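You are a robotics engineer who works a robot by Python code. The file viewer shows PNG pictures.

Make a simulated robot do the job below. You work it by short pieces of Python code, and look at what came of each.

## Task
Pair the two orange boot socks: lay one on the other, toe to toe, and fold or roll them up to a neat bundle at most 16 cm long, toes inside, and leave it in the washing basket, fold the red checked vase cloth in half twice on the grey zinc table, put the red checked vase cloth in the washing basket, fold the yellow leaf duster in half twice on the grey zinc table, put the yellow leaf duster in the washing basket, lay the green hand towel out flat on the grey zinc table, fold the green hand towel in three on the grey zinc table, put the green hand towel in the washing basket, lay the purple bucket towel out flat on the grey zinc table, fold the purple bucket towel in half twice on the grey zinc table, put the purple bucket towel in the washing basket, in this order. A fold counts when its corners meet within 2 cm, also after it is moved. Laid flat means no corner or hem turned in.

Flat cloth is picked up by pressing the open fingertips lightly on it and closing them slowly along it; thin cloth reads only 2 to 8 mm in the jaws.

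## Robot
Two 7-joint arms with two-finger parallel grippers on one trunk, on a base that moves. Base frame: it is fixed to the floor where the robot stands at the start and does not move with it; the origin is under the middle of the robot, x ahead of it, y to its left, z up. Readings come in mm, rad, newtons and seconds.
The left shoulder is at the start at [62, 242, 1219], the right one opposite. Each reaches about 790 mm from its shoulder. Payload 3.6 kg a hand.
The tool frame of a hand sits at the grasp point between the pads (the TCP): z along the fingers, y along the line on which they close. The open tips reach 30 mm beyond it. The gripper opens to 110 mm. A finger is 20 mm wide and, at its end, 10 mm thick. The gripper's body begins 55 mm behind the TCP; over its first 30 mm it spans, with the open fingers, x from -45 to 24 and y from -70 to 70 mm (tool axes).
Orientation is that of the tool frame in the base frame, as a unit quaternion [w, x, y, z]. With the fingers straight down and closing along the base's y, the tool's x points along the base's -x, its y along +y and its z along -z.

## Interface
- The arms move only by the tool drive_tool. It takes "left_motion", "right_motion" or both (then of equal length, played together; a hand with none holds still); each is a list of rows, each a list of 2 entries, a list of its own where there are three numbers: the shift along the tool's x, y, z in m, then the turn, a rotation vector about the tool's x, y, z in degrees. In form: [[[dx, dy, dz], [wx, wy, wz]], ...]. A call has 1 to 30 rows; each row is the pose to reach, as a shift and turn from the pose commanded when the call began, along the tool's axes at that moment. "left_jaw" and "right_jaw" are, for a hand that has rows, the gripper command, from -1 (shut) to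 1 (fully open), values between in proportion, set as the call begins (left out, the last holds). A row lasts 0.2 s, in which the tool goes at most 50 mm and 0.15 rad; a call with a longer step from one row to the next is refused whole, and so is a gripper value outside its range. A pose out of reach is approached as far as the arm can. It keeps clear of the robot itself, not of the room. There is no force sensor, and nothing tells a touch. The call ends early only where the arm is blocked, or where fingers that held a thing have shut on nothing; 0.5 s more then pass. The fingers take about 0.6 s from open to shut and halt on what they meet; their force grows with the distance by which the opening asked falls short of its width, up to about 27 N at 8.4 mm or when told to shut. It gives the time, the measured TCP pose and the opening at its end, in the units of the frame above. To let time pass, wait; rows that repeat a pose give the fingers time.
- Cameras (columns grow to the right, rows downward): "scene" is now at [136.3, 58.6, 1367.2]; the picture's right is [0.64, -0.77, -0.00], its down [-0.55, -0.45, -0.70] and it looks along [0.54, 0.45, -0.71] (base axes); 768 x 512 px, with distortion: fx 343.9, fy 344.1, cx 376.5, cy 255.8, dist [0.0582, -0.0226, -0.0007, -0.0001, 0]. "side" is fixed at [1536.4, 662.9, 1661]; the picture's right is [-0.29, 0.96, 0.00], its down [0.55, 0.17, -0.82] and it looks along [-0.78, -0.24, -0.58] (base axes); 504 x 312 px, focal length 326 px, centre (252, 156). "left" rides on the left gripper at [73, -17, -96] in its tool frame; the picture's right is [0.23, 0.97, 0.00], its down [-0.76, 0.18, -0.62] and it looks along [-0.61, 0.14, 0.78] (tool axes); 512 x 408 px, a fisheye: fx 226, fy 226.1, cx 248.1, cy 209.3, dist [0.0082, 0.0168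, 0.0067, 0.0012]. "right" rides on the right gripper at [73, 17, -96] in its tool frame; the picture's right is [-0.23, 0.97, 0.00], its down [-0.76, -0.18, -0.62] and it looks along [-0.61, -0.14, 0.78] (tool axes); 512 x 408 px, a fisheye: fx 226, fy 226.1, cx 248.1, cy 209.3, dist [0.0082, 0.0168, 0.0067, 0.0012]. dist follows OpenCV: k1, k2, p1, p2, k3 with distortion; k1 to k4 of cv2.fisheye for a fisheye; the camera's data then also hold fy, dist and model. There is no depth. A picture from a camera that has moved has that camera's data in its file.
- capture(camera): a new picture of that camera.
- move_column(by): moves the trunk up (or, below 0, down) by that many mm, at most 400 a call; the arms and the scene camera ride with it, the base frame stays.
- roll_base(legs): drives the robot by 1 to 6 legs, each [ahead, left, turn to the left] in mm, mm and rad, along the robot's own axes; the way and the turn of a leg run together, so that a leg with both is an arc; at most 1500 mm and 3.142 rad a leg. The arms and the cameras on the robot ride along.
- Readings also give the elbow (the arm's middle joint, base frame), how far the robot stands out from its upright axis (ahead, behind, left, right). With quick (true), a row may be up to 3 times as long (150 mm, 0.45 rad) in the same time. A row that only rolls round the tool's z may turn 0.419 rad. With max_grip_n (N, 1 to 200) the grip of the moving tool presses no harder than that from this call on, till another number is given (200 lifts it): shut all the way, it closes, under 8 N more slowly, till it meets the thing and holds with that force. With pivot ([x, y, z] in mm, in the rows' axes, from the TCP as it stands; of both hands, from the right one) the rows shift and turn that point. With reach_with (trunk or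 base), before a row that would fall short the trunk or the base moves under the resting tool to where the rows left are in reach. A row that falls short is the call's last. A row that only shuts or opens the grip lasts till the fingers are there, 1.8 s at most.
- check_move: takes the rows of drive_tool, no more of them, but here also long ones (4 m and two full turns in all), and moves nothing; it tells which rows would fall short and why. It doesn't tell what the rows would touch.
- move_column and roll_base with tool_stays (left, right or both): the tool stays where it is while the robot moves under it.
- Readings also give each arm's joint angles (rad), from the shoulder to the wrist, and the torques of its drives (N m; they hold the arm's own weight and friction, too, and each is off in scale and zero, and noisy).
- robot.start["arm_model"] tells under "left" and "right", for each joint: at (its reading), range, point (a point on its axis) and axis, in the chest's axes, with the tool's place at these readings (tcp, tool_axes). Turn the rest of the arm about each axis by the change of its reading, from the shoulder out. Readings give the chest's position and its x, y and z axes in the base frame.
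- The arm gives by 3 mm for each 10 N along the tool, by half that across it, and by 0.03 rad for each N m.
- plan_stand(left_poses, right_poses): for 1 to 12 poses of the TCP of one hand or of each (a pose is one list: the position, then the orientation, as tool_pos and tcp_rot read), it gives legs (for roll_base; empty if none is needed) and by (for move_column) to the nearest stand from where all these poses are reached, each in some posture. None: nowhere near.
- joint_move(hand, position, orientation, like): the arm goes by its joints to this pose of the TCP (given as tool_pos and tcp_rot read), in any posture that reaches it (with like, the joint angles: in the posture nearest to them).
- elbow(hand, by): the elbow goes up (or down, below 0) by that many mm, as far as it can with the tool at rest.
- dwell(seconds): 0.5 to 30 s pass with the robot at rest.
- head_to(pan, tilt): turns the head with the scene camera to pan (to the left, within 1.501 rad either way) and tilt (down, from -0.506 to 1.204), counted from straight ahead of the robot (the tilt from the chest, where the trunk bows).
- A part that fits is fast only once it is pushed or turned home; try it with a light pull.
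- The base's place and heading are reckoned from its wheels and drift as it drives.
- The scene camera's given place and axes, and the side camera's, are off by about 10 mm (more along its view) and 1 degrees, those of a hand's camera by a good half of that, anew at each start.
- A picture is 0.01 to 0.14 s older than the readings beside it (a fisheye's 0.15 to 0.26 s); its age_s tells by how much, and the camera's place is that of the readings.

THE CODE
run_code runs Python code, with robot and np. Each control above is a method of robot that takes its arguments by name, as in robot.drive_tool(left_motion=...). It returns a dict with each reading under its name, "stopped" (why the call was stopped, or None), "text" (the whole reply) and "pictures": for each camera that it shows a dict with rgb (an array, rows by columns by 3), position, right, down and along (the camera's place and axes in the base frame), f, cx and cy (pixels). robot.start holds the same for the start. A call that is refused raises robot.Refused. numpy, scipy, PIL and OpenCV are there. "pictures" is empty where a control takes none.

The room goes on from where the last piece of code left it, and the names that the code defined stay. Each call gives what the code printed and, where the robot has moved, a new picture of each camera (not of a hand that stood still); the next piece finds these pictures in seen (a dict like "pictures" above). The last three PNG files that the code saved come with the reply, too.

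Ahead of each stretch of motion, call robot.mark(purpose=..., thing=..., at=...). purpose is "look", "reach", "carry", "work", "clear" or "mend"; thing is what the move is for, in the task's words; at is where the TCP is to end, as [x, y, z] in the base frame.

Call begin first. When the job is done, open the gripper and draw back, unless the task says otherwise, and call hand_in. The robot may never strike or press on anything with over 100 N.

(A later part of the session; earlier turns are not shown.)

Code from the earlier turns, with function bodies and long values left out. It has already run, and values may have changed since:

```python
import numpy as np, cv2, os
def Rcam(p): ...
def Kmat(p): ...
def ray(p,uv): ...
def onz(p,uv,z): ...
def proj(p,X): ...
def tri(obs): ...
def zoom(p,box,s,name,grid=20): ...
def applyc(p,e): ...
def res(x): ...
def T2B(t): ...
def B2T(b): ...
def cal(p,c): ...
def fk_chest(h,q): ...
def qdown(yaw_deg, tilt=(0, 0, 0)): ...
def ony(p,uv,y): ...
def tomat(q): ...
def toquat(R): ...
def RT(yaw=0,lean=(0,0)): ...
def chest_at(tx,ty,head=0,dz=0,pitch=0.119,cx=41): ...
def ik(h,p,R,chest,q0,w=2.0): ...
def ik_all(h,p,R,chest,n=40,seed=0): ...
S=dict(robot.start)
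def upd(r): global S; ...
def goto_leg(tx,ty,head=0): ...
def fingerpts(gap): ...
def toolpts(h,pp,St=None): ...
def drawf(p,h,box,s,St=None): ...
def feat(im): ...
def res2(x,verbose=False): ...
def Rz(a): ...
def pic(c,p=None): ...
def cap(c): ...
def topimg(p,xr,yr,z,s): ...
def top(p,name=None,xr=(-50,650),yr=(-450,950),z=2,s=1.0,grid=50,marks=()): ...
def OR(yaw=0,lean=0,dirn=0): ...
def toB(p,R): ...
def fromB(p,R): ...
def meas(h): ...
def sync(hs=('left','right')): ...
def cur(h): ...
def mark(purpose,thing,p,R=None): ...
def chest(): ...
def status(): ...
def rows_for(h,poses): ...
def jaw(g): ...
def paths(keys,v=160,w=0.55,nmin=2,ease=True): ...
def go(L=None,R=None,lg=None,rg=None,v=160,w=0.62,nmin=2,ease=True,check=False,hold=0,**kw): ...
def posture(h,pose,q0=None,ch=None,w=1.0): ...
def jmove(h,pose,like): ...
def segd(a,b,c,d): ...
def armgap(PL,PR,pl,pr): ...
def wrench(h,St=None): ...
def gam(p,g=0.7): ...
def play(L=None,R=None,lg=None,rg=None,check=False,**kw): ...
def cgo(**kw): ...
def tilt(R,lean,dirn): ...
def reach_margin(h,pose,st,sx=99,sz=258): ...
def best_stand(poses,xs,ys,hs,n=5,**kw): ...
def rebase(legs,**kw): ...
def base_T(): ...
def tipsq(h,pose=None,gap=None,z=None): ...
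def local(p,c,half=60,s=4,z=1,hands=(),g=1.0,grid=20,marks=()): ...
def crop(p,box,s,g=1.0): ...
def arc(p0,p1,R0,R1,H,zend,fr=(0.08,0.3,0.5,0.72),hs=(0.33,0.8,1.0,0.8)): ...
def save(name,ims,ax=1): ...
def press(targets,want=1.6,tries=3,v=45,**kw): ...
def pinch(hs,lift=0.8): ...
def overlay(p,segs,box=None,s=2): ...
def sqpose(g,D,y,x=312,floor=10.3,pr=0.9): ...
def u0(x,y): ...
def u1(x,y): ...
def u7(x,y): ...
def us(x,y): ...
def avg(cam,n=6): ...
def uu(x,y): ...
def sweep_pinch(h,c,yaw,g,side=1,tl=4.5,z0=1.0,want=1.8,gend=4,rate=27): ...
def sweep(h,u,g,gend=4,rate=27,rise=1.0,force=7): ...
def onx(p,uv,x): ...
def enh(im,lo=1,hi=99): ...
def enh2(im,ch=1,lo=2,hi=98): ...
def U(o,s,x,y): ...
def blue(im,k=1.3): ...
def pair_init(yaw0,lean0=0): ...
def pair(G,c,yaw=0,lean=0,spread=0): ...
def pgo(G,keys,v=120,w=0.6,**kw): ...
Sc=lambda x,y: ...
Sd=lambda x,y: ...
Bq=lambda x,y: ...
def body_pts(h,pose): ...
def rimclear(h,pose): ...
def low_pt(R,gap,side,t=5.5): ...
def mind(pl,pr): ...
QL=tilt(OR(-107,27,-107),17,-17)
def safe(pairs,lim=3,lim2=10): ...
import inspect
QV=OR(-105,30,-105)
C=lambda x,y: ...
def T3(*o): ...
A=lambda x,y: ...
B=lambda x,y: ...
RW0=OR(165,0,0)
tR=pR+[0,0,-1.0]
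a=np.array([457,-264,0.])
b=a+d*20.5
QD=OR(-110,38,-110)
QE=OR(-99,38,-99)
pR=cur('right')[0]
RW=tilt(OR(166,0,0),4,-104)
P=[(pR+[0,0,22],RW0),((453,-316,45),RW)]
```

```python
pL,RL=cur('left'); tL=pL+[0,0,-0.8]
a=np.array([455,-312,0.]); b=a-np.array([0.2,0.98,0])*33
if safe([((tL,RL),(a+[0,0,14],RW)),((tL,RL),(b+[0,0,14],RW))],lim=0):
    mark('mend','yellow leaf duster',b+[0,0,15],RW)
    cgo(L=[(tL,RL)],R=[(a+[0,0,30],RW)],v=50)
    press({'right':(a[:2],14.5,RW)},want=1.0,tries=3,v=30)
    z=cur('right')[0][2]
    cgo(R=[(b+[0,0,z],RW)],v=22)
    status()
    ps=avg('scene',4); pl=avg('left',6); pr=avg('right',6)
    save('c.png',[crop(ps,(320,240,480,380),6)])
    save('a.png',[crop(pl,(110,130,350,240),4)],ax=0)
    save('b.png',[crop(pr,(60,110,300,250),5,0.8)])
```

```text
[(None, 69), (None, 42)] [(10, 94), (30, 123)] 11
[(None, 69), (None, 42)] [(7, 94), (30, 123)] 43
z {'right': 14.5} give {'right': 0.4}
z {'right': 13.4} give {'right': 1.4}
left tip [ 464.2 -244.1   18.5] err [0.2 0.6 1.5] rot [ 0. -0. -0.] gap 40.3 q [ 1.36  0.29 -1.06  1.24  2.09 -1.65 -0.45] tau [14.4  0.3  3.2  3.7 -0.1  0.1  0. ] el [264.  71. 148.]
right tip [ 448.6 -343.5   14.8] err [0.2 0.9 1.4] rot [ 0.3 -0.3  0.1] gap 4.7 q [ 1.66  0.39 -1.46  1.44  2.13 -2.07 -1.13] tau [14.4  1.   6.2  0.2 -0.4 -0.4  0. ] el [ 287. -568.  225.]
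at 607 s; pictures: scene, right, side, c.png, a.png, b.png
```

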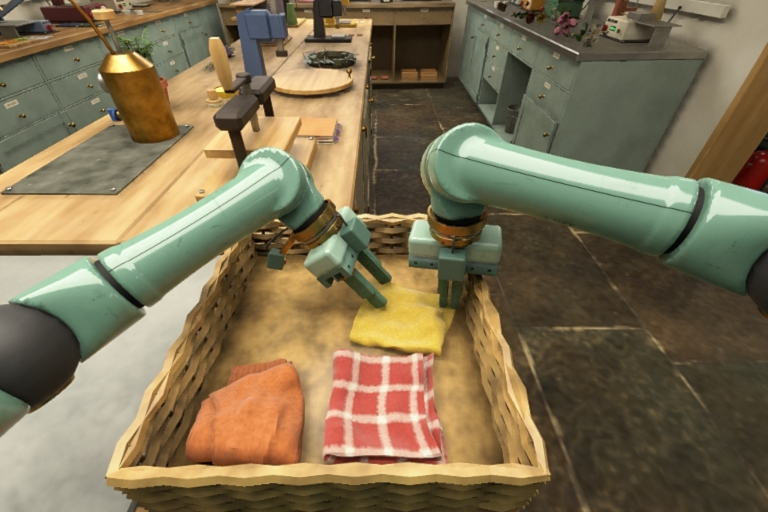

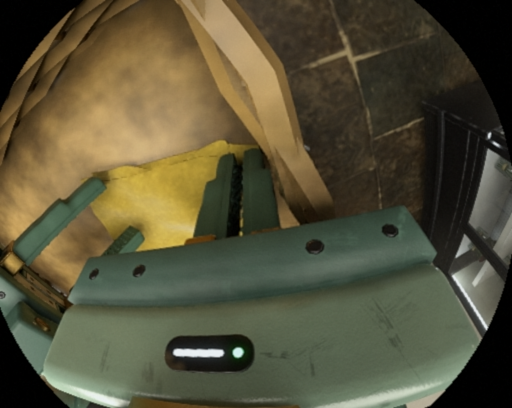

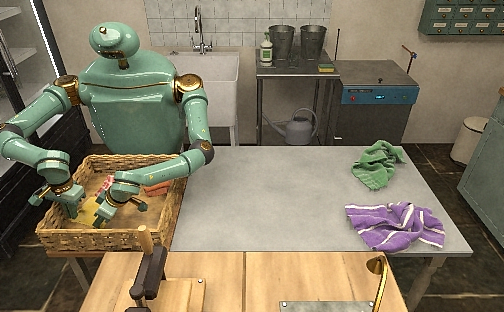

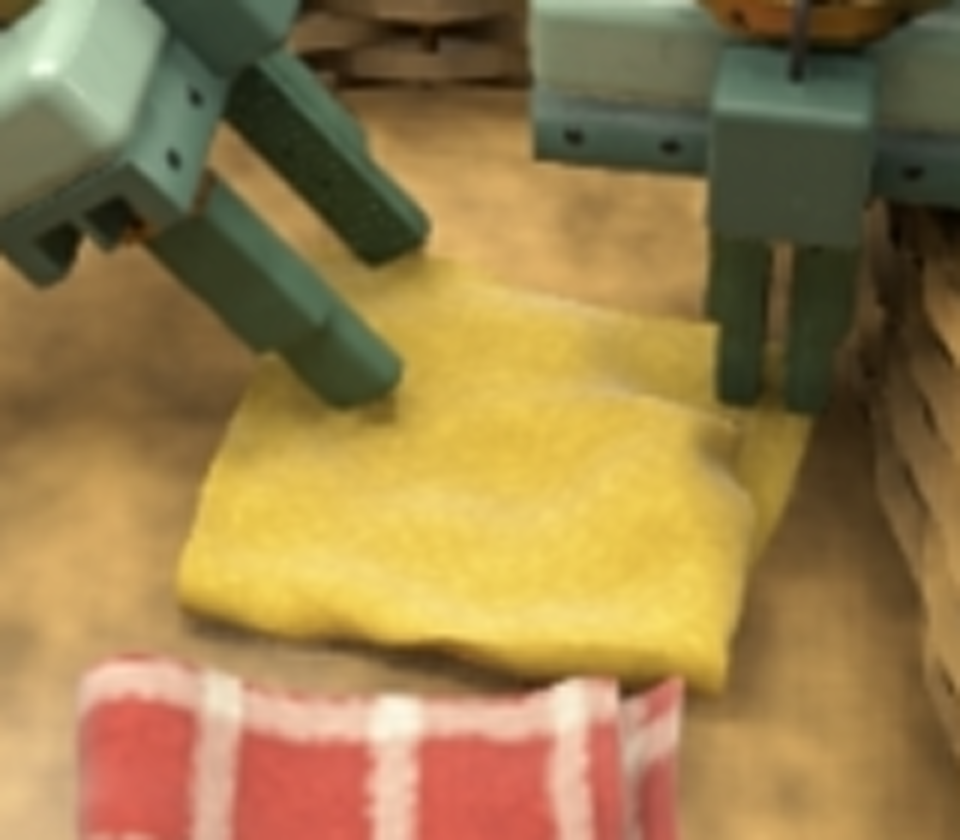

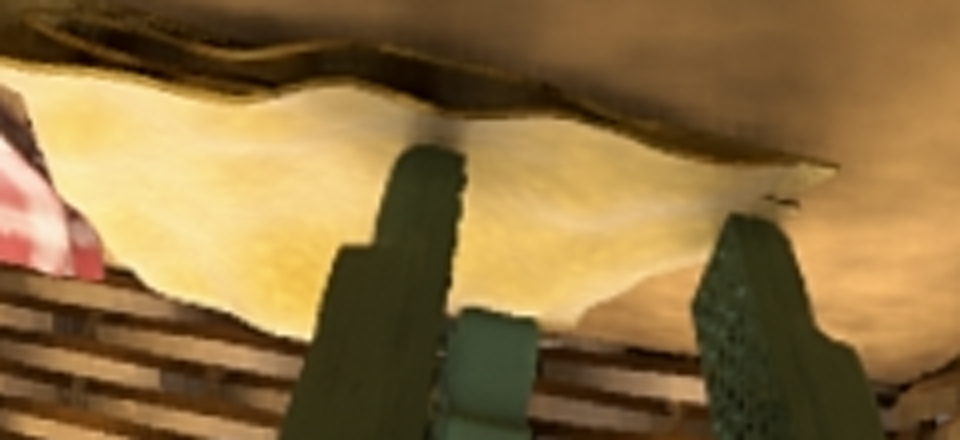

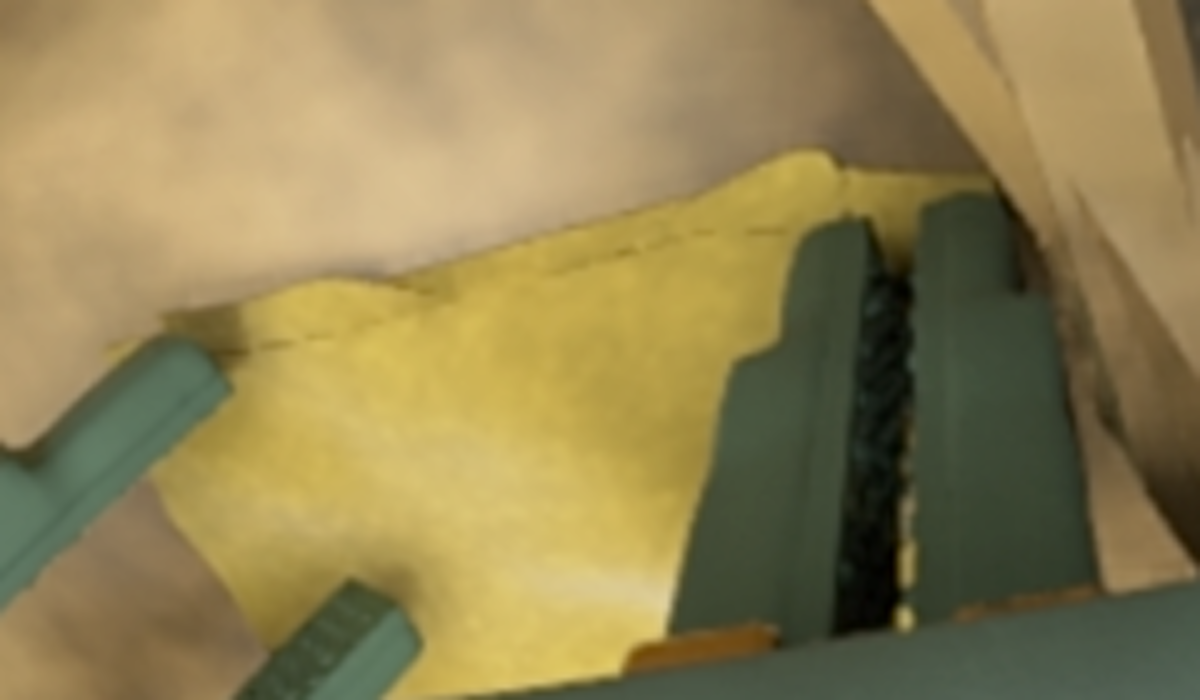

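```python
pL,RL=cur('left'); pR=cur('right')[0]
L=[(pL,RL),(pL+[0,2,20],RL),((472,-195,66),QV)]
R=[(pR+[0,0,20],RW),(pR+[4,6,40],RW),((470,-318,72),OR(172,0,0))]
if safe(list(zip(L,R)),lim=0):
    mark('clear','yellow leaf duster',R[-1][0],R[-1][1])
    cgo(L=L,R=R,v=70)
    upd(robot.dwell(seconds=0.5)) if False else None
    ps=avg('scene',6); pl=avg('left',8); pr=avg('right',8)
    save('c.png',[crop(ps,(320,240,480,380),6)])
    save('a.png',[local(pl,(450,-280),half=90,s=4.5,z=13),local(pr,(450,-280),half=90,s=4.5,z=13,g=0.8)])
    save('b.png',[crop(pl,(250,120,330,180),10),crop(pr,(140,110,220,170),10,0.8)])
```

```text
[(None, 69), (None, 42)] [(26, 114), (50, 143)] 44
[(None, 89), (None, 62)] [(47, 134), (70, 163)] 40
[(35, 128), (56, 111)] [(64, 157), (89, 182)] 57
at 609 s; pictures: scene, right, left, side, c.png, a.png, b.png
```

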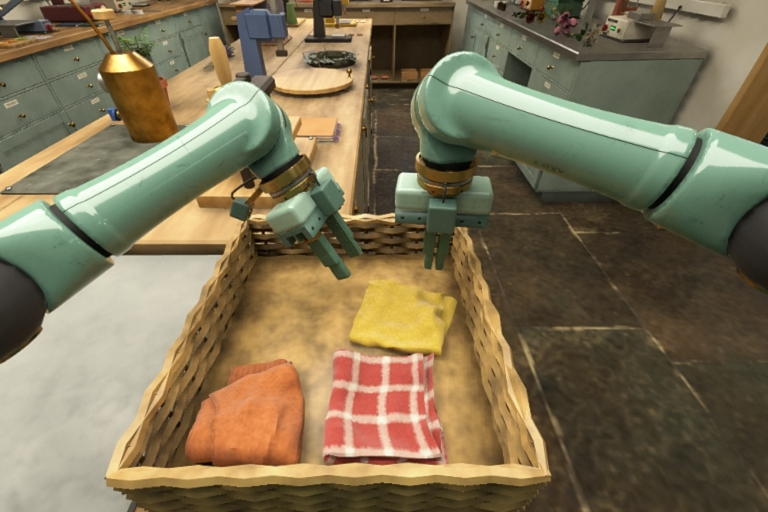

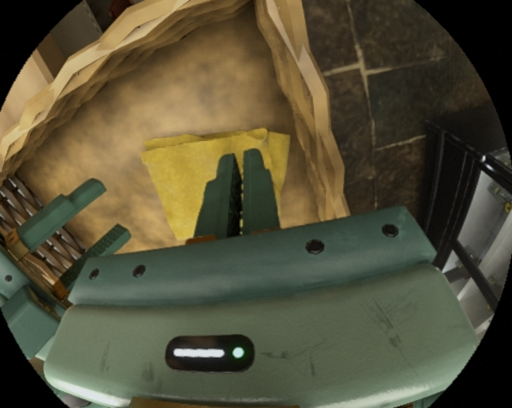

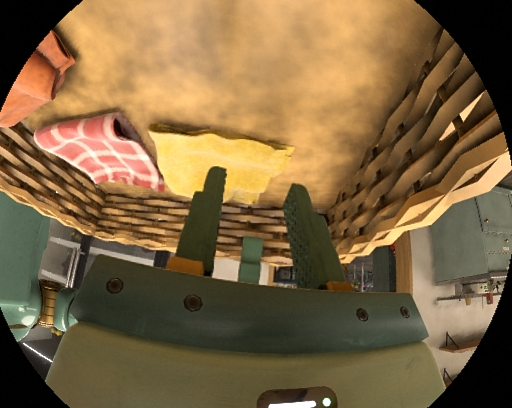

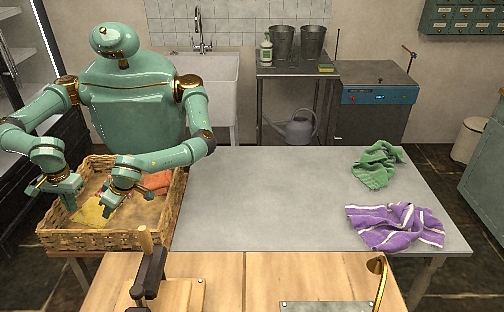

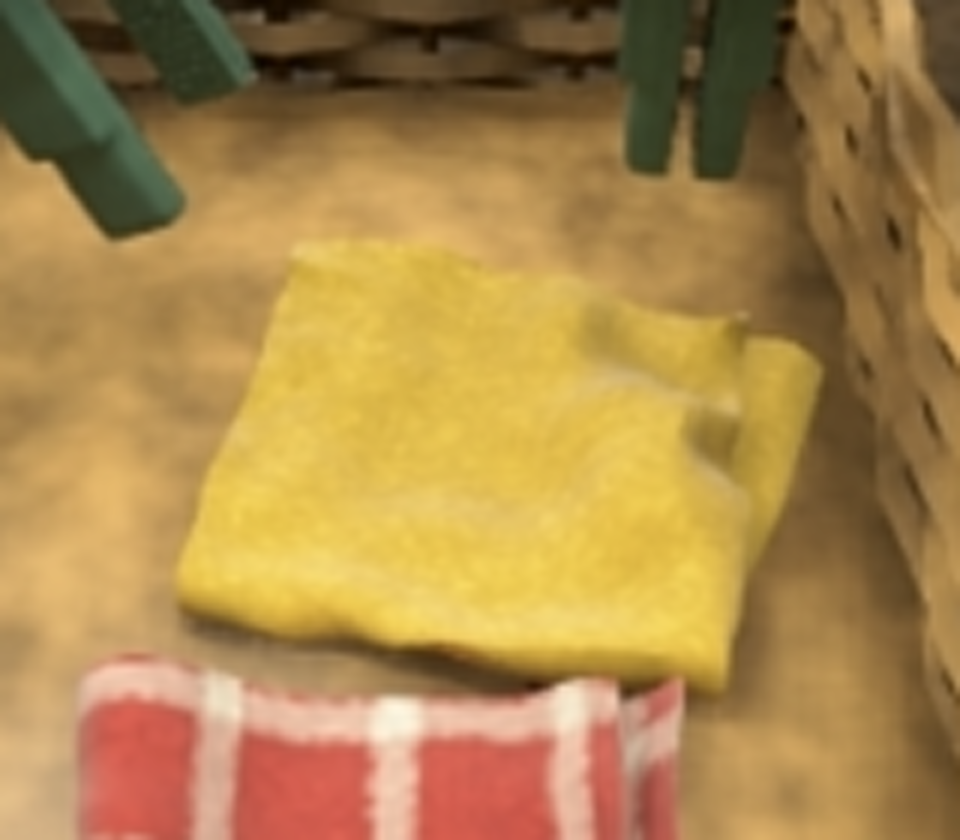

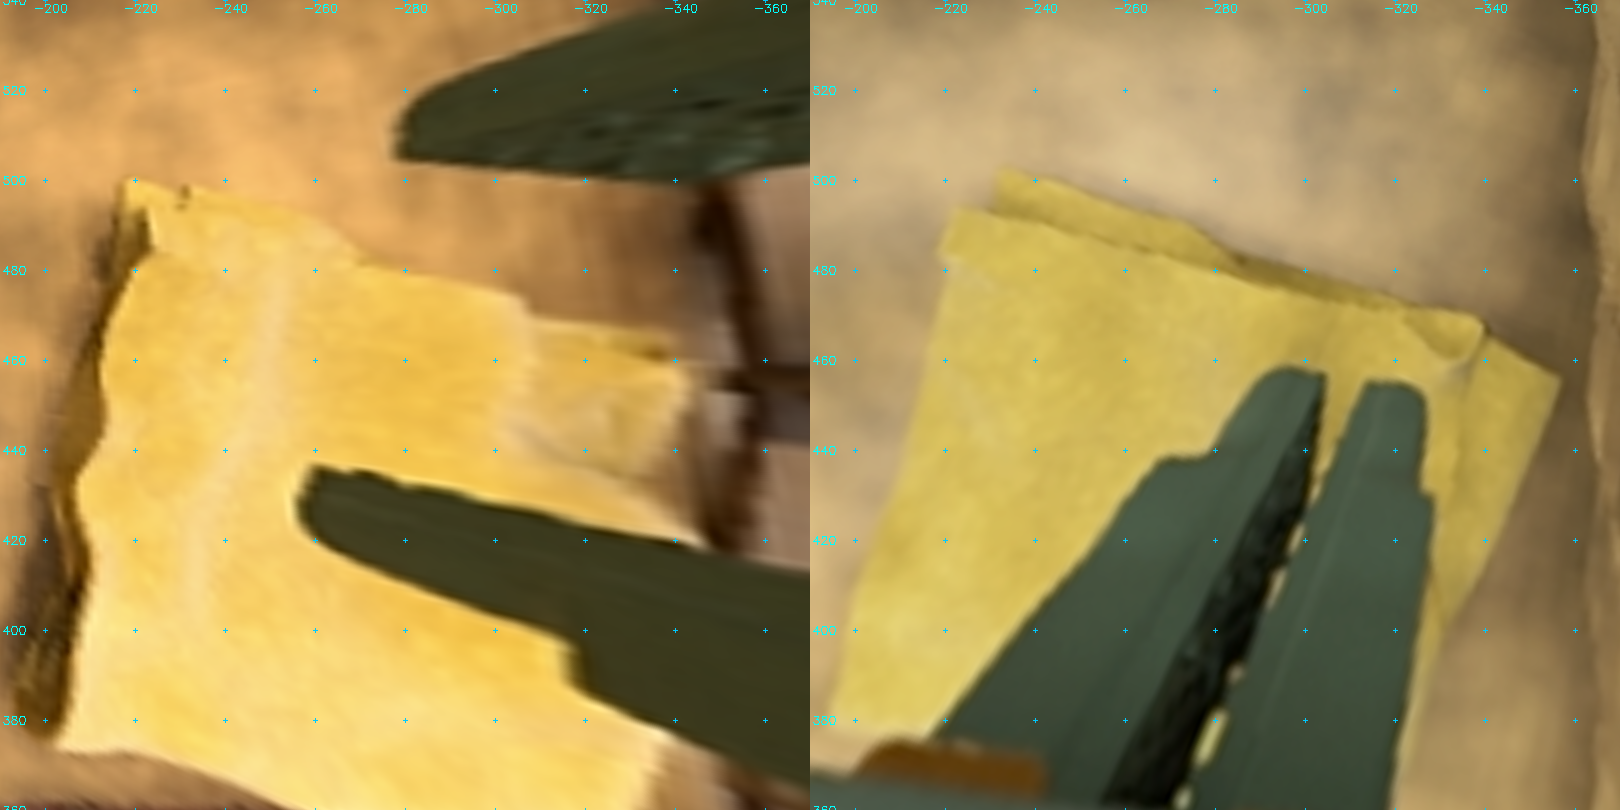

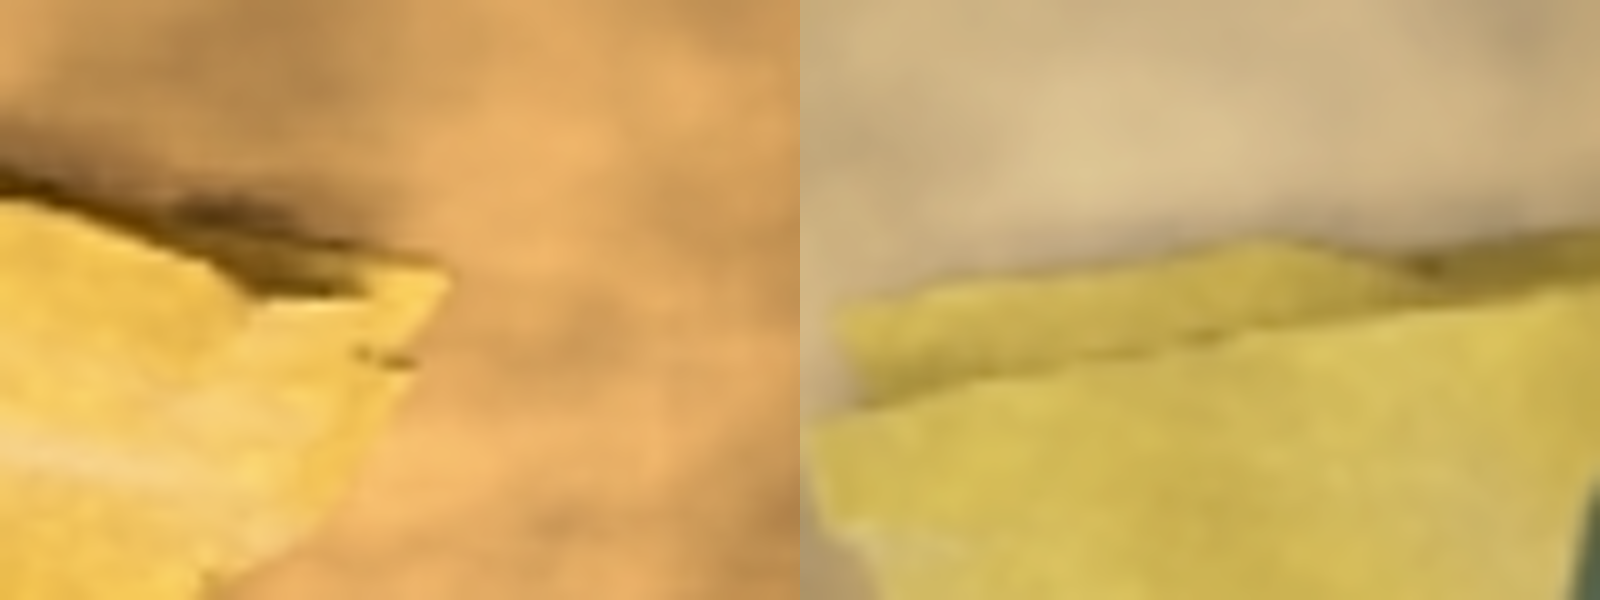

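```python
A=lambda x,y:U((250,120),10,x,y); B=lambda x,y:U((140,110),10,x-800,y)
print('A',T3((pl,A(455,270)),(pr,B(832,312))),onz(pl,A(455,270),9.3).round(1))
print('B',T3((pl,A(418,368)),(pr,B(832,312))))
print('Co',T3((pl,A(365,302)),(pr,B(803,428))))
C=lambda x,y:U((320,240),6,x,y)
print('Tb',onz(ps,C(822,372),10).round(1))
pr=avg('right',16); pl=avg('left',16)
save('a.png',[crop(pr,(135,120,215,170),16,0.7)])
save('b.png',[crop(pl,(140,112,305,170),9,0.55)])
save('c.png',[crop(pr,(235,115,305,160),16,0.7)])
```

```text
A (array([ 501.6, -227.4,    5. ]), array([0.2, 0.2])) [[ 501.3 -222.     9.3]]
B (array([ 500.9, -232. ,   12.4]), array([1.7, 1.7]))
Co (array([ 493.9, -222.7,   13.1]), array([0.2, 0.2]))
Tb [[ 453.  -356.9   10. ]]
at 609 s; pictures: a.png, b.png, c.png
```

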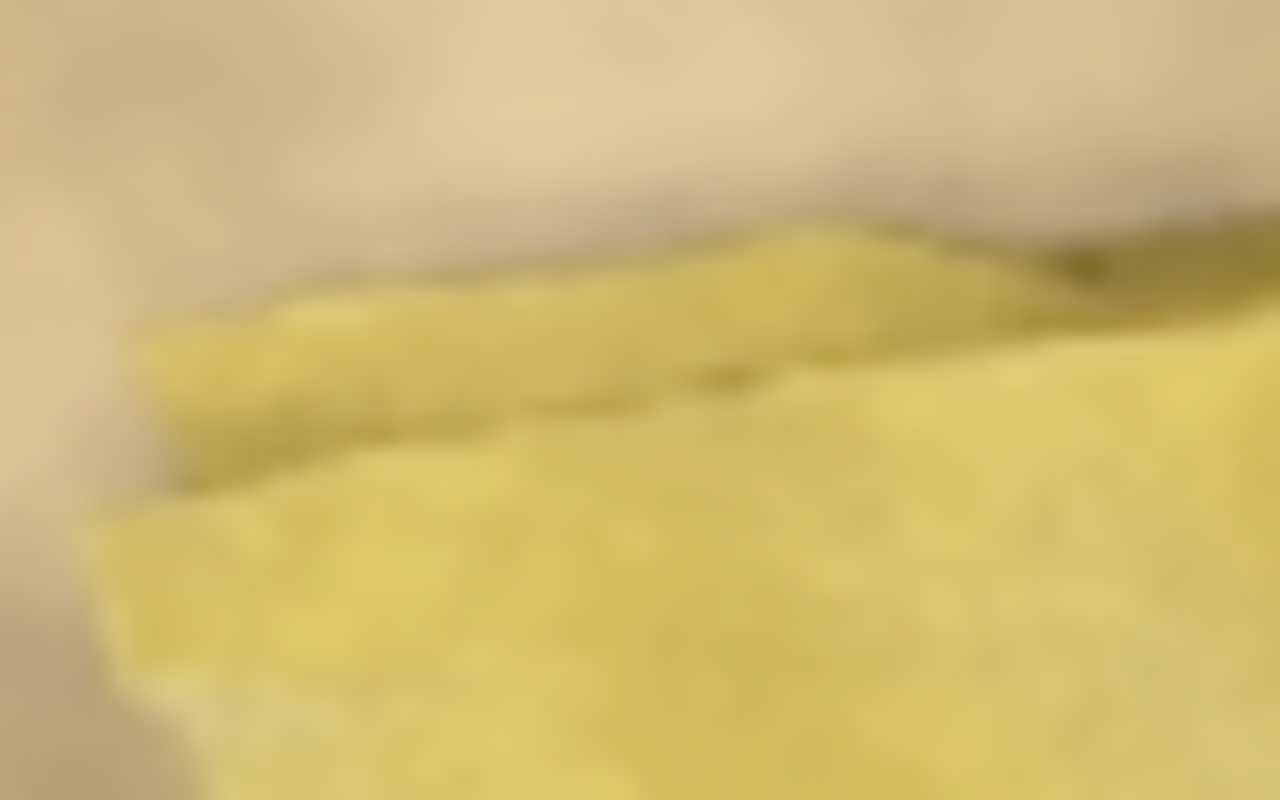

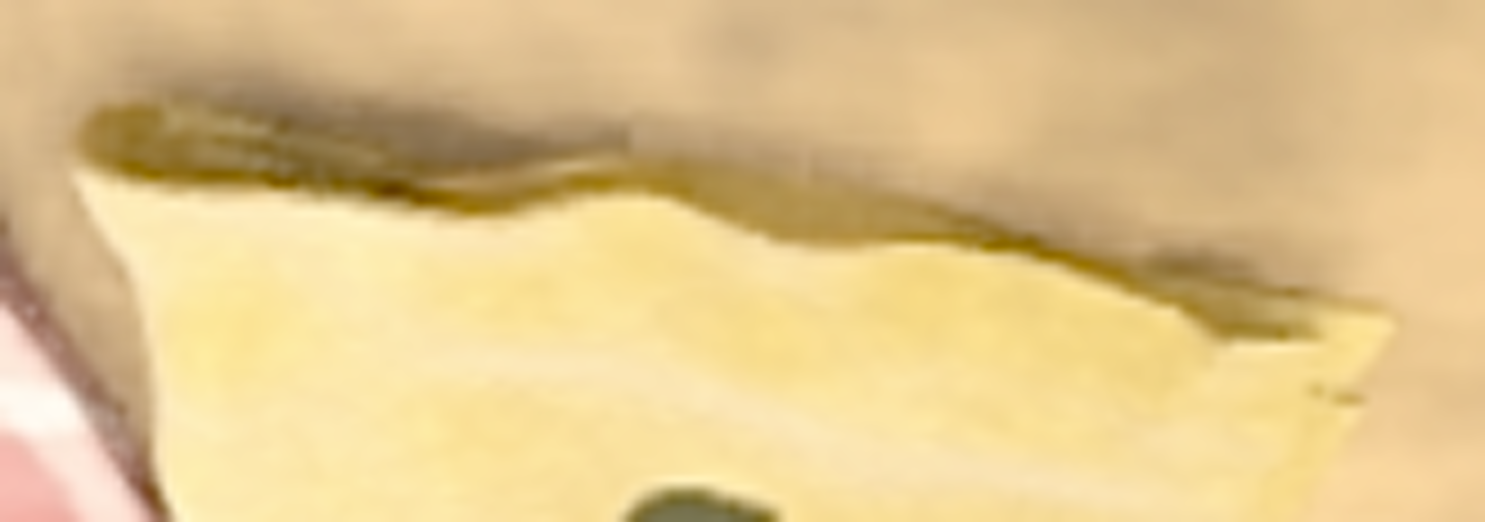

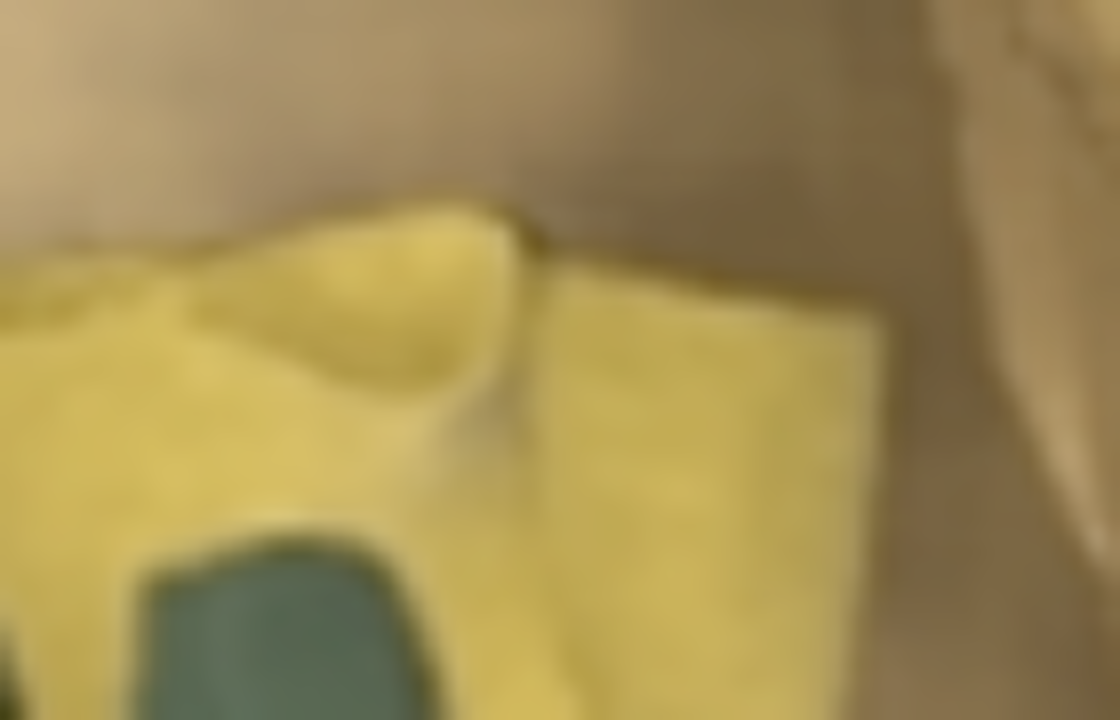

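```python
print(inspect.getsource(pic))
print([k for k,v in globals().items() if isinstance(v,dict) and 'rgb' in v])
p0=pic('side',robot.start['pictures']['side'])
save('a.png',[top(p0,xr=(0,600),yr=(-50,950),s=1.4)])
```

```text
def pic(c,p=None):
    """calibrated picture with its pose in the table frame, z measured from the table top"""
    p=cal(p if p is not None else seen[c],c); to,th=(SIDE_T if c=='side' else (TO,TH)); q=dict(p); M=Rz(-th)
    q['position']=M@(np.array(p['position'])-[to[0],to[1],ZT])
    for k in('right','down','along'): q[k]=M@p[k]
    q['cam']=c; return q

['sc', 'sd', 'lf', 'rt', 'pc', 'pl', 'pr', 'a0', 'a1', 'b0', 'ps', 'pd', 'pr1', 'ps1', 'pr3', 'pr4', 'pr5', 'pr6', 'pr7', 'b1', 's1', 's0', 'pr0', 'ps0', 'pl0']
at 609 s; pictures: a.png
```

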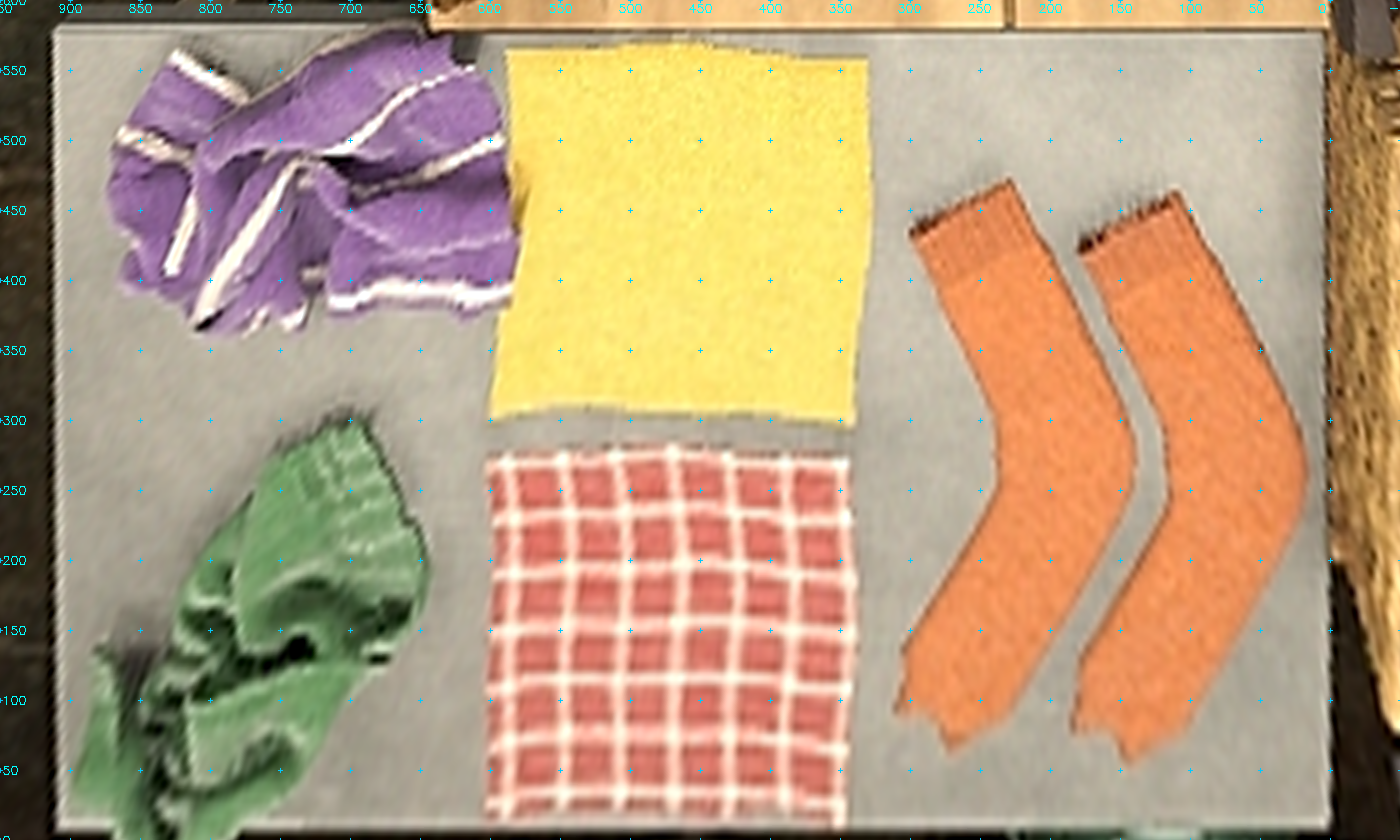

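```python
for z in (8,10,12):
    c2=onz(pr,U((135,120),16,130,335),z)[0]; tb=onz(pr,U((235,115),16,888,318),z)[0]
    print(z,c2.round(1),tb.round(1),np.linalg.norm(c2-tb).round(1))
ps=avg('scene',10)
print(T3((pr,U((235,115),16,888,318)),(ps,C(822,372))))
save('a.png',[crop(ps,(425,280,470,320),22)])
im=top(p0,xr=(280,590),yr=(310,620),s=3,grid=20,z=1)
save('b.png',[im])
```

```text
8 [ 502.2 -229.3    8. ] [ 453.8 -357.7    8. ] 137.2
10 [ 502.5 -230.5   10. ] [ 454.6 -357.6   10. ] 135.8
12 [ 502.8 -231.7   12. ] [ 455.4 -357.5   12. ] 134.4
(array([ 454.2, -357.4,    8.7]), array([0.2, 0.2]))
at 609 s; pictures: a.png, b.png
```

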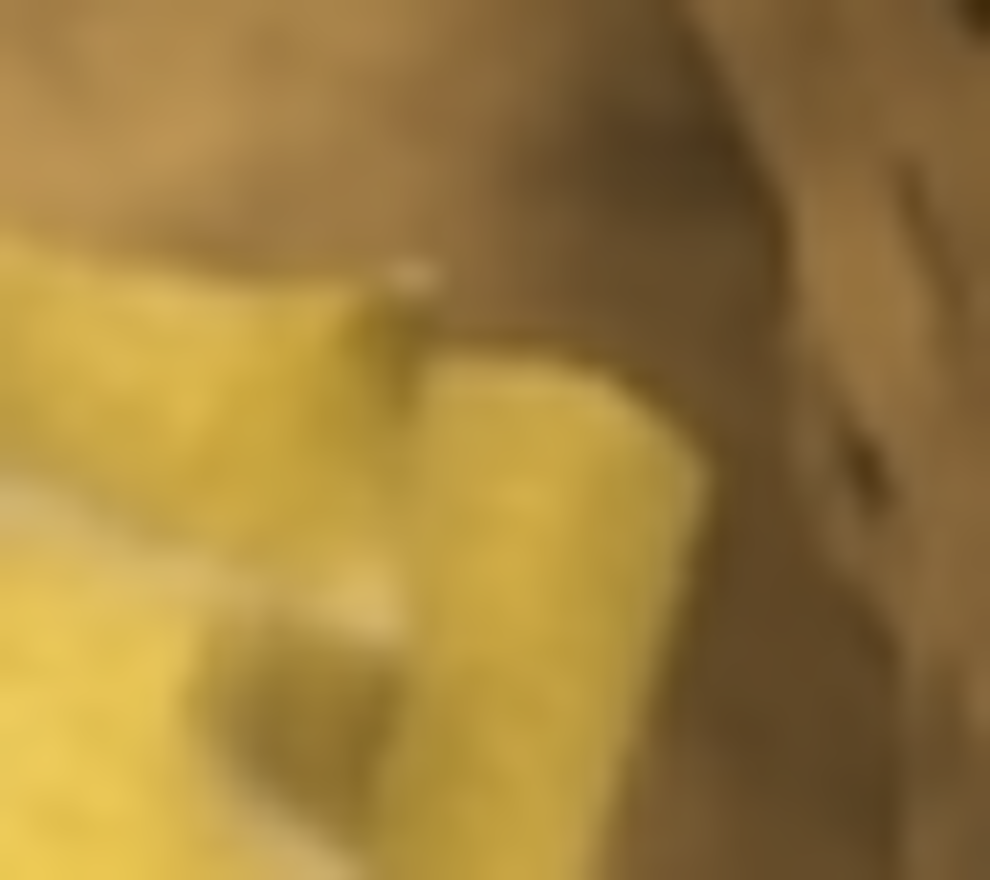

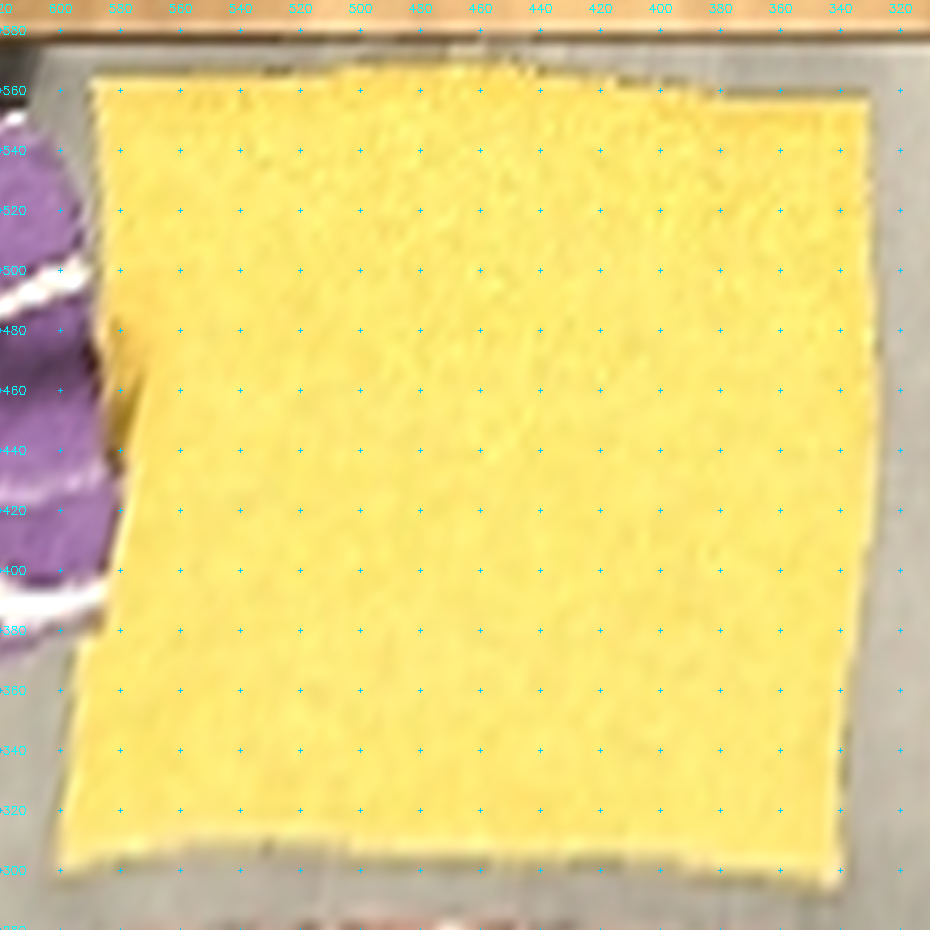

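```python
lp=low_pt(QL,5,np.array([-1,0,0])); print(lp.round(1))
c=np.array([491.5,-244,12.0]); tip=c-lp; print(tip.round(1))
RW=OR(166,0,0)
print(safe([((tip-[0,0,1.5],QL),((452,-328,13),RW)),((tip+[0,0,15],QL),((452,-328,35),RW))],lim=0))
Bp,Cp=body_pts('left',(tip-[0,0,1.5],QL)); m=Bp[:,2]<100; print(Bp[m][np.argmax(Bp[m][:,0])].round())
RW2=OR(76,2,76)
print(safe([((tip-[0,0,1.5],QL),((452,-322,13),RW2)),((tip-[0,0,1.5],QL),((450,-332,13),RW2))],lim=0))
```

```text
[-3.4 10.4 -6.7]
[ 494.9 -254.4   18.7]
[(5, 60), (None, 56)] [(5, 98), (30, 123)] 18
[(21, 77), (None, 73)] [(27, 120), (52, 145)] 17
True
[ 553. -209.   98.]
[(5, 60), (None, 56)] [(4, 97), (28, 119)] 33
[(5, 60), (None, 56)] [(4, 97), (28, 119)] 43
True
at 609 s; pictures: none, as the robot has not moved
```

```python
mark('mend','yellow leaf duster',tip,QL)
L=[((486,-225,52),tilt(OR(-106,28,-106),10,-17)),(tip+[0,0,11],QL)]; R=[((460,-326,55),OR(169,0,0)),((452,-328,36),RW)]
if safe(list(zip(L,R)),lim=0):
    cgo(L=L,R=R,lg=5,v=70)
    pl=avg('left',8); pr=avg('right',6)
    lpn=meas('left')[0]+low_pt(meas('left')[1],S['left_finger_gap'],np.array([-1,0,0])); print(lpn.round(1))
    save('a.png',[local(pl,(485,-240),half=40,s=10,z=12.5,marks=[lpn],grid=10),local(pr,(485,-240),half=40,s=10,z=12.5,marks=[lpn],grid=10,g=0.8)])
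```

```text
[(33, 104), (None, 94)] [(47, 140), (72, 165)] 39
[(17, 73), (None, 69)] [(28, 121), (53, 146)] 17
[ 492.3 -244.4   23.1]
at 611 s; pictures: scene, right, left, side, a.png
```

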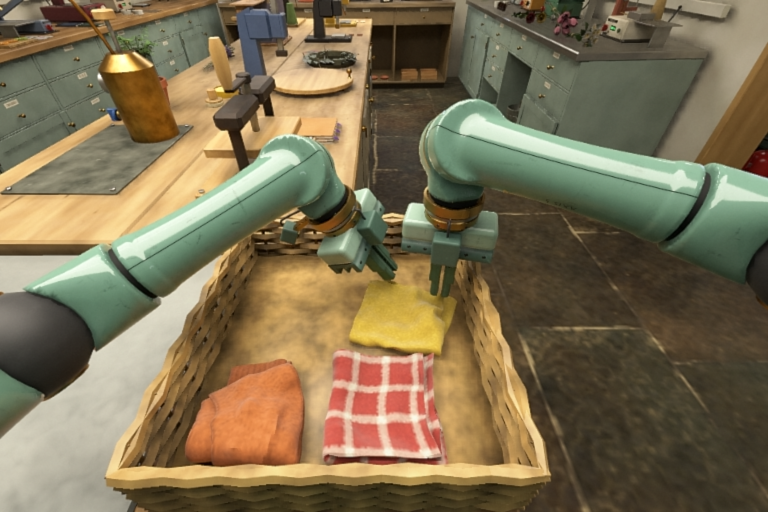

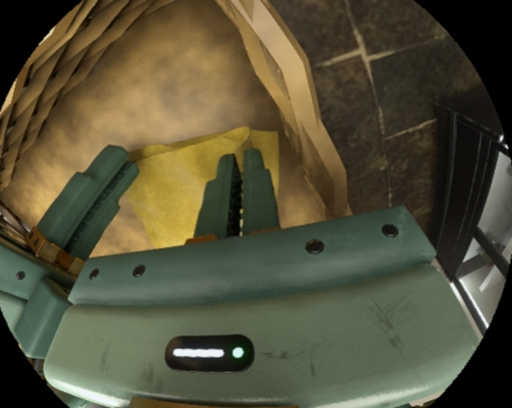

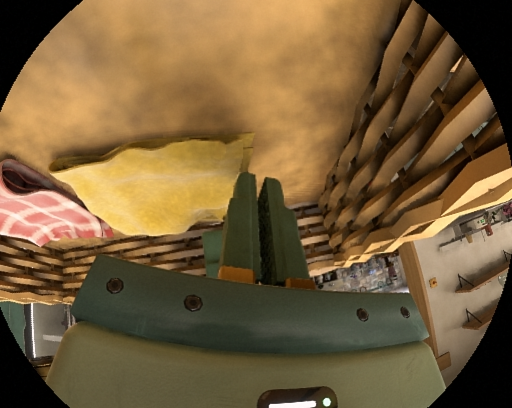

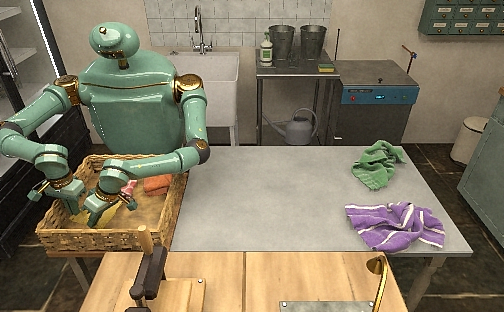

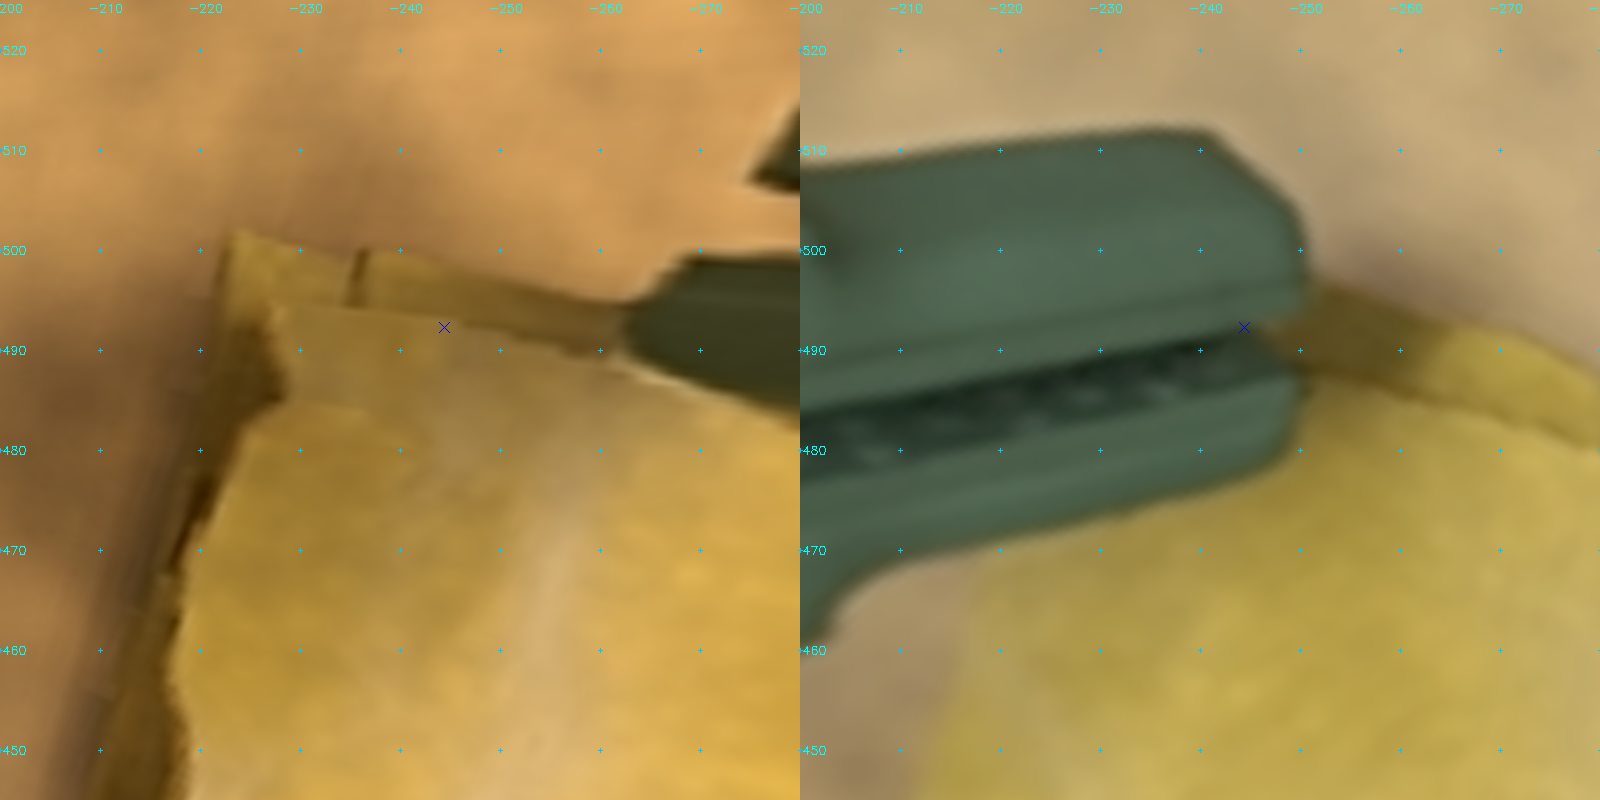

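```python
t=tip+[3.0,-0.5,0]
a=np.array([452,-328,0.]); b=a-np.array([0.3,0.954,0])*10
Bp,Cp=body_pts('left',(t-[0,0,2.5],QL)); m=Bp[:,2]<96; print(Bp[m][np.argmax(Bp[m][:,0])].round())
if safe([((t-[0,0,2],QL),(a+[0,0,13],RW))],lim=-30) and Bp[m][:,0].max()<551:
    mark('mend','yellow leaf duster',b+[0,0,14],RW)
    press({'left':(t[:2],16.6,QL),'right':(a[:2],13.2,RW)},want=1.4,tries=3,v=30)
    z=cur('right')[0][2]
    pl0=avg('left',4)
    cgo(R=[(b+[0,0,z],RW)],v=15)
    status()
    ps=avg('scene',4); pl=avg('left',6); pr=avg('right',6)
    save('c.png',[crop(ps,(320,240,480,380),6)])
    save('a.png',[crop(pl0,(190,130,290,200),8,0.7),crop(pl,(190,130,290,200),8,0.7)])
```

```text
[ 547. -207.   94.]
[(2, 60), (None, 56)] [(5, 98), (30, 123)] 17
z {'left': 16.6, 'right': 13.2} give {'left': 1.8, 'right': 0.9}
left tip [ 497.5 -254.5   18.4] err [-0.4  0.3  1.8] rot [0.  0.2 0.1] gap 4.4 q [ 1.38  0.24 -1.06  1.28  1.79 -1.58 -0.61] tau [13.6 -0.1  3.2  3.4 -0.1  0.1  0. ] el [268.  55. 151.]
right tip [ 448.8 -336.4   13.7] err [-0.2  1.2  0.5] rot [ 0.4 -0.2  0.1] gap 4.7 q [ 1.62  0.41 -1.42  1.48  2.08 -2.01 -1.17] tau [14.3  0.8  6.   0.4 -0.3 -0.3 -0. ] el [ 284. -576.  217.]
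at 614 s; pictures: scene, right, left, side, c.png, a.png
```

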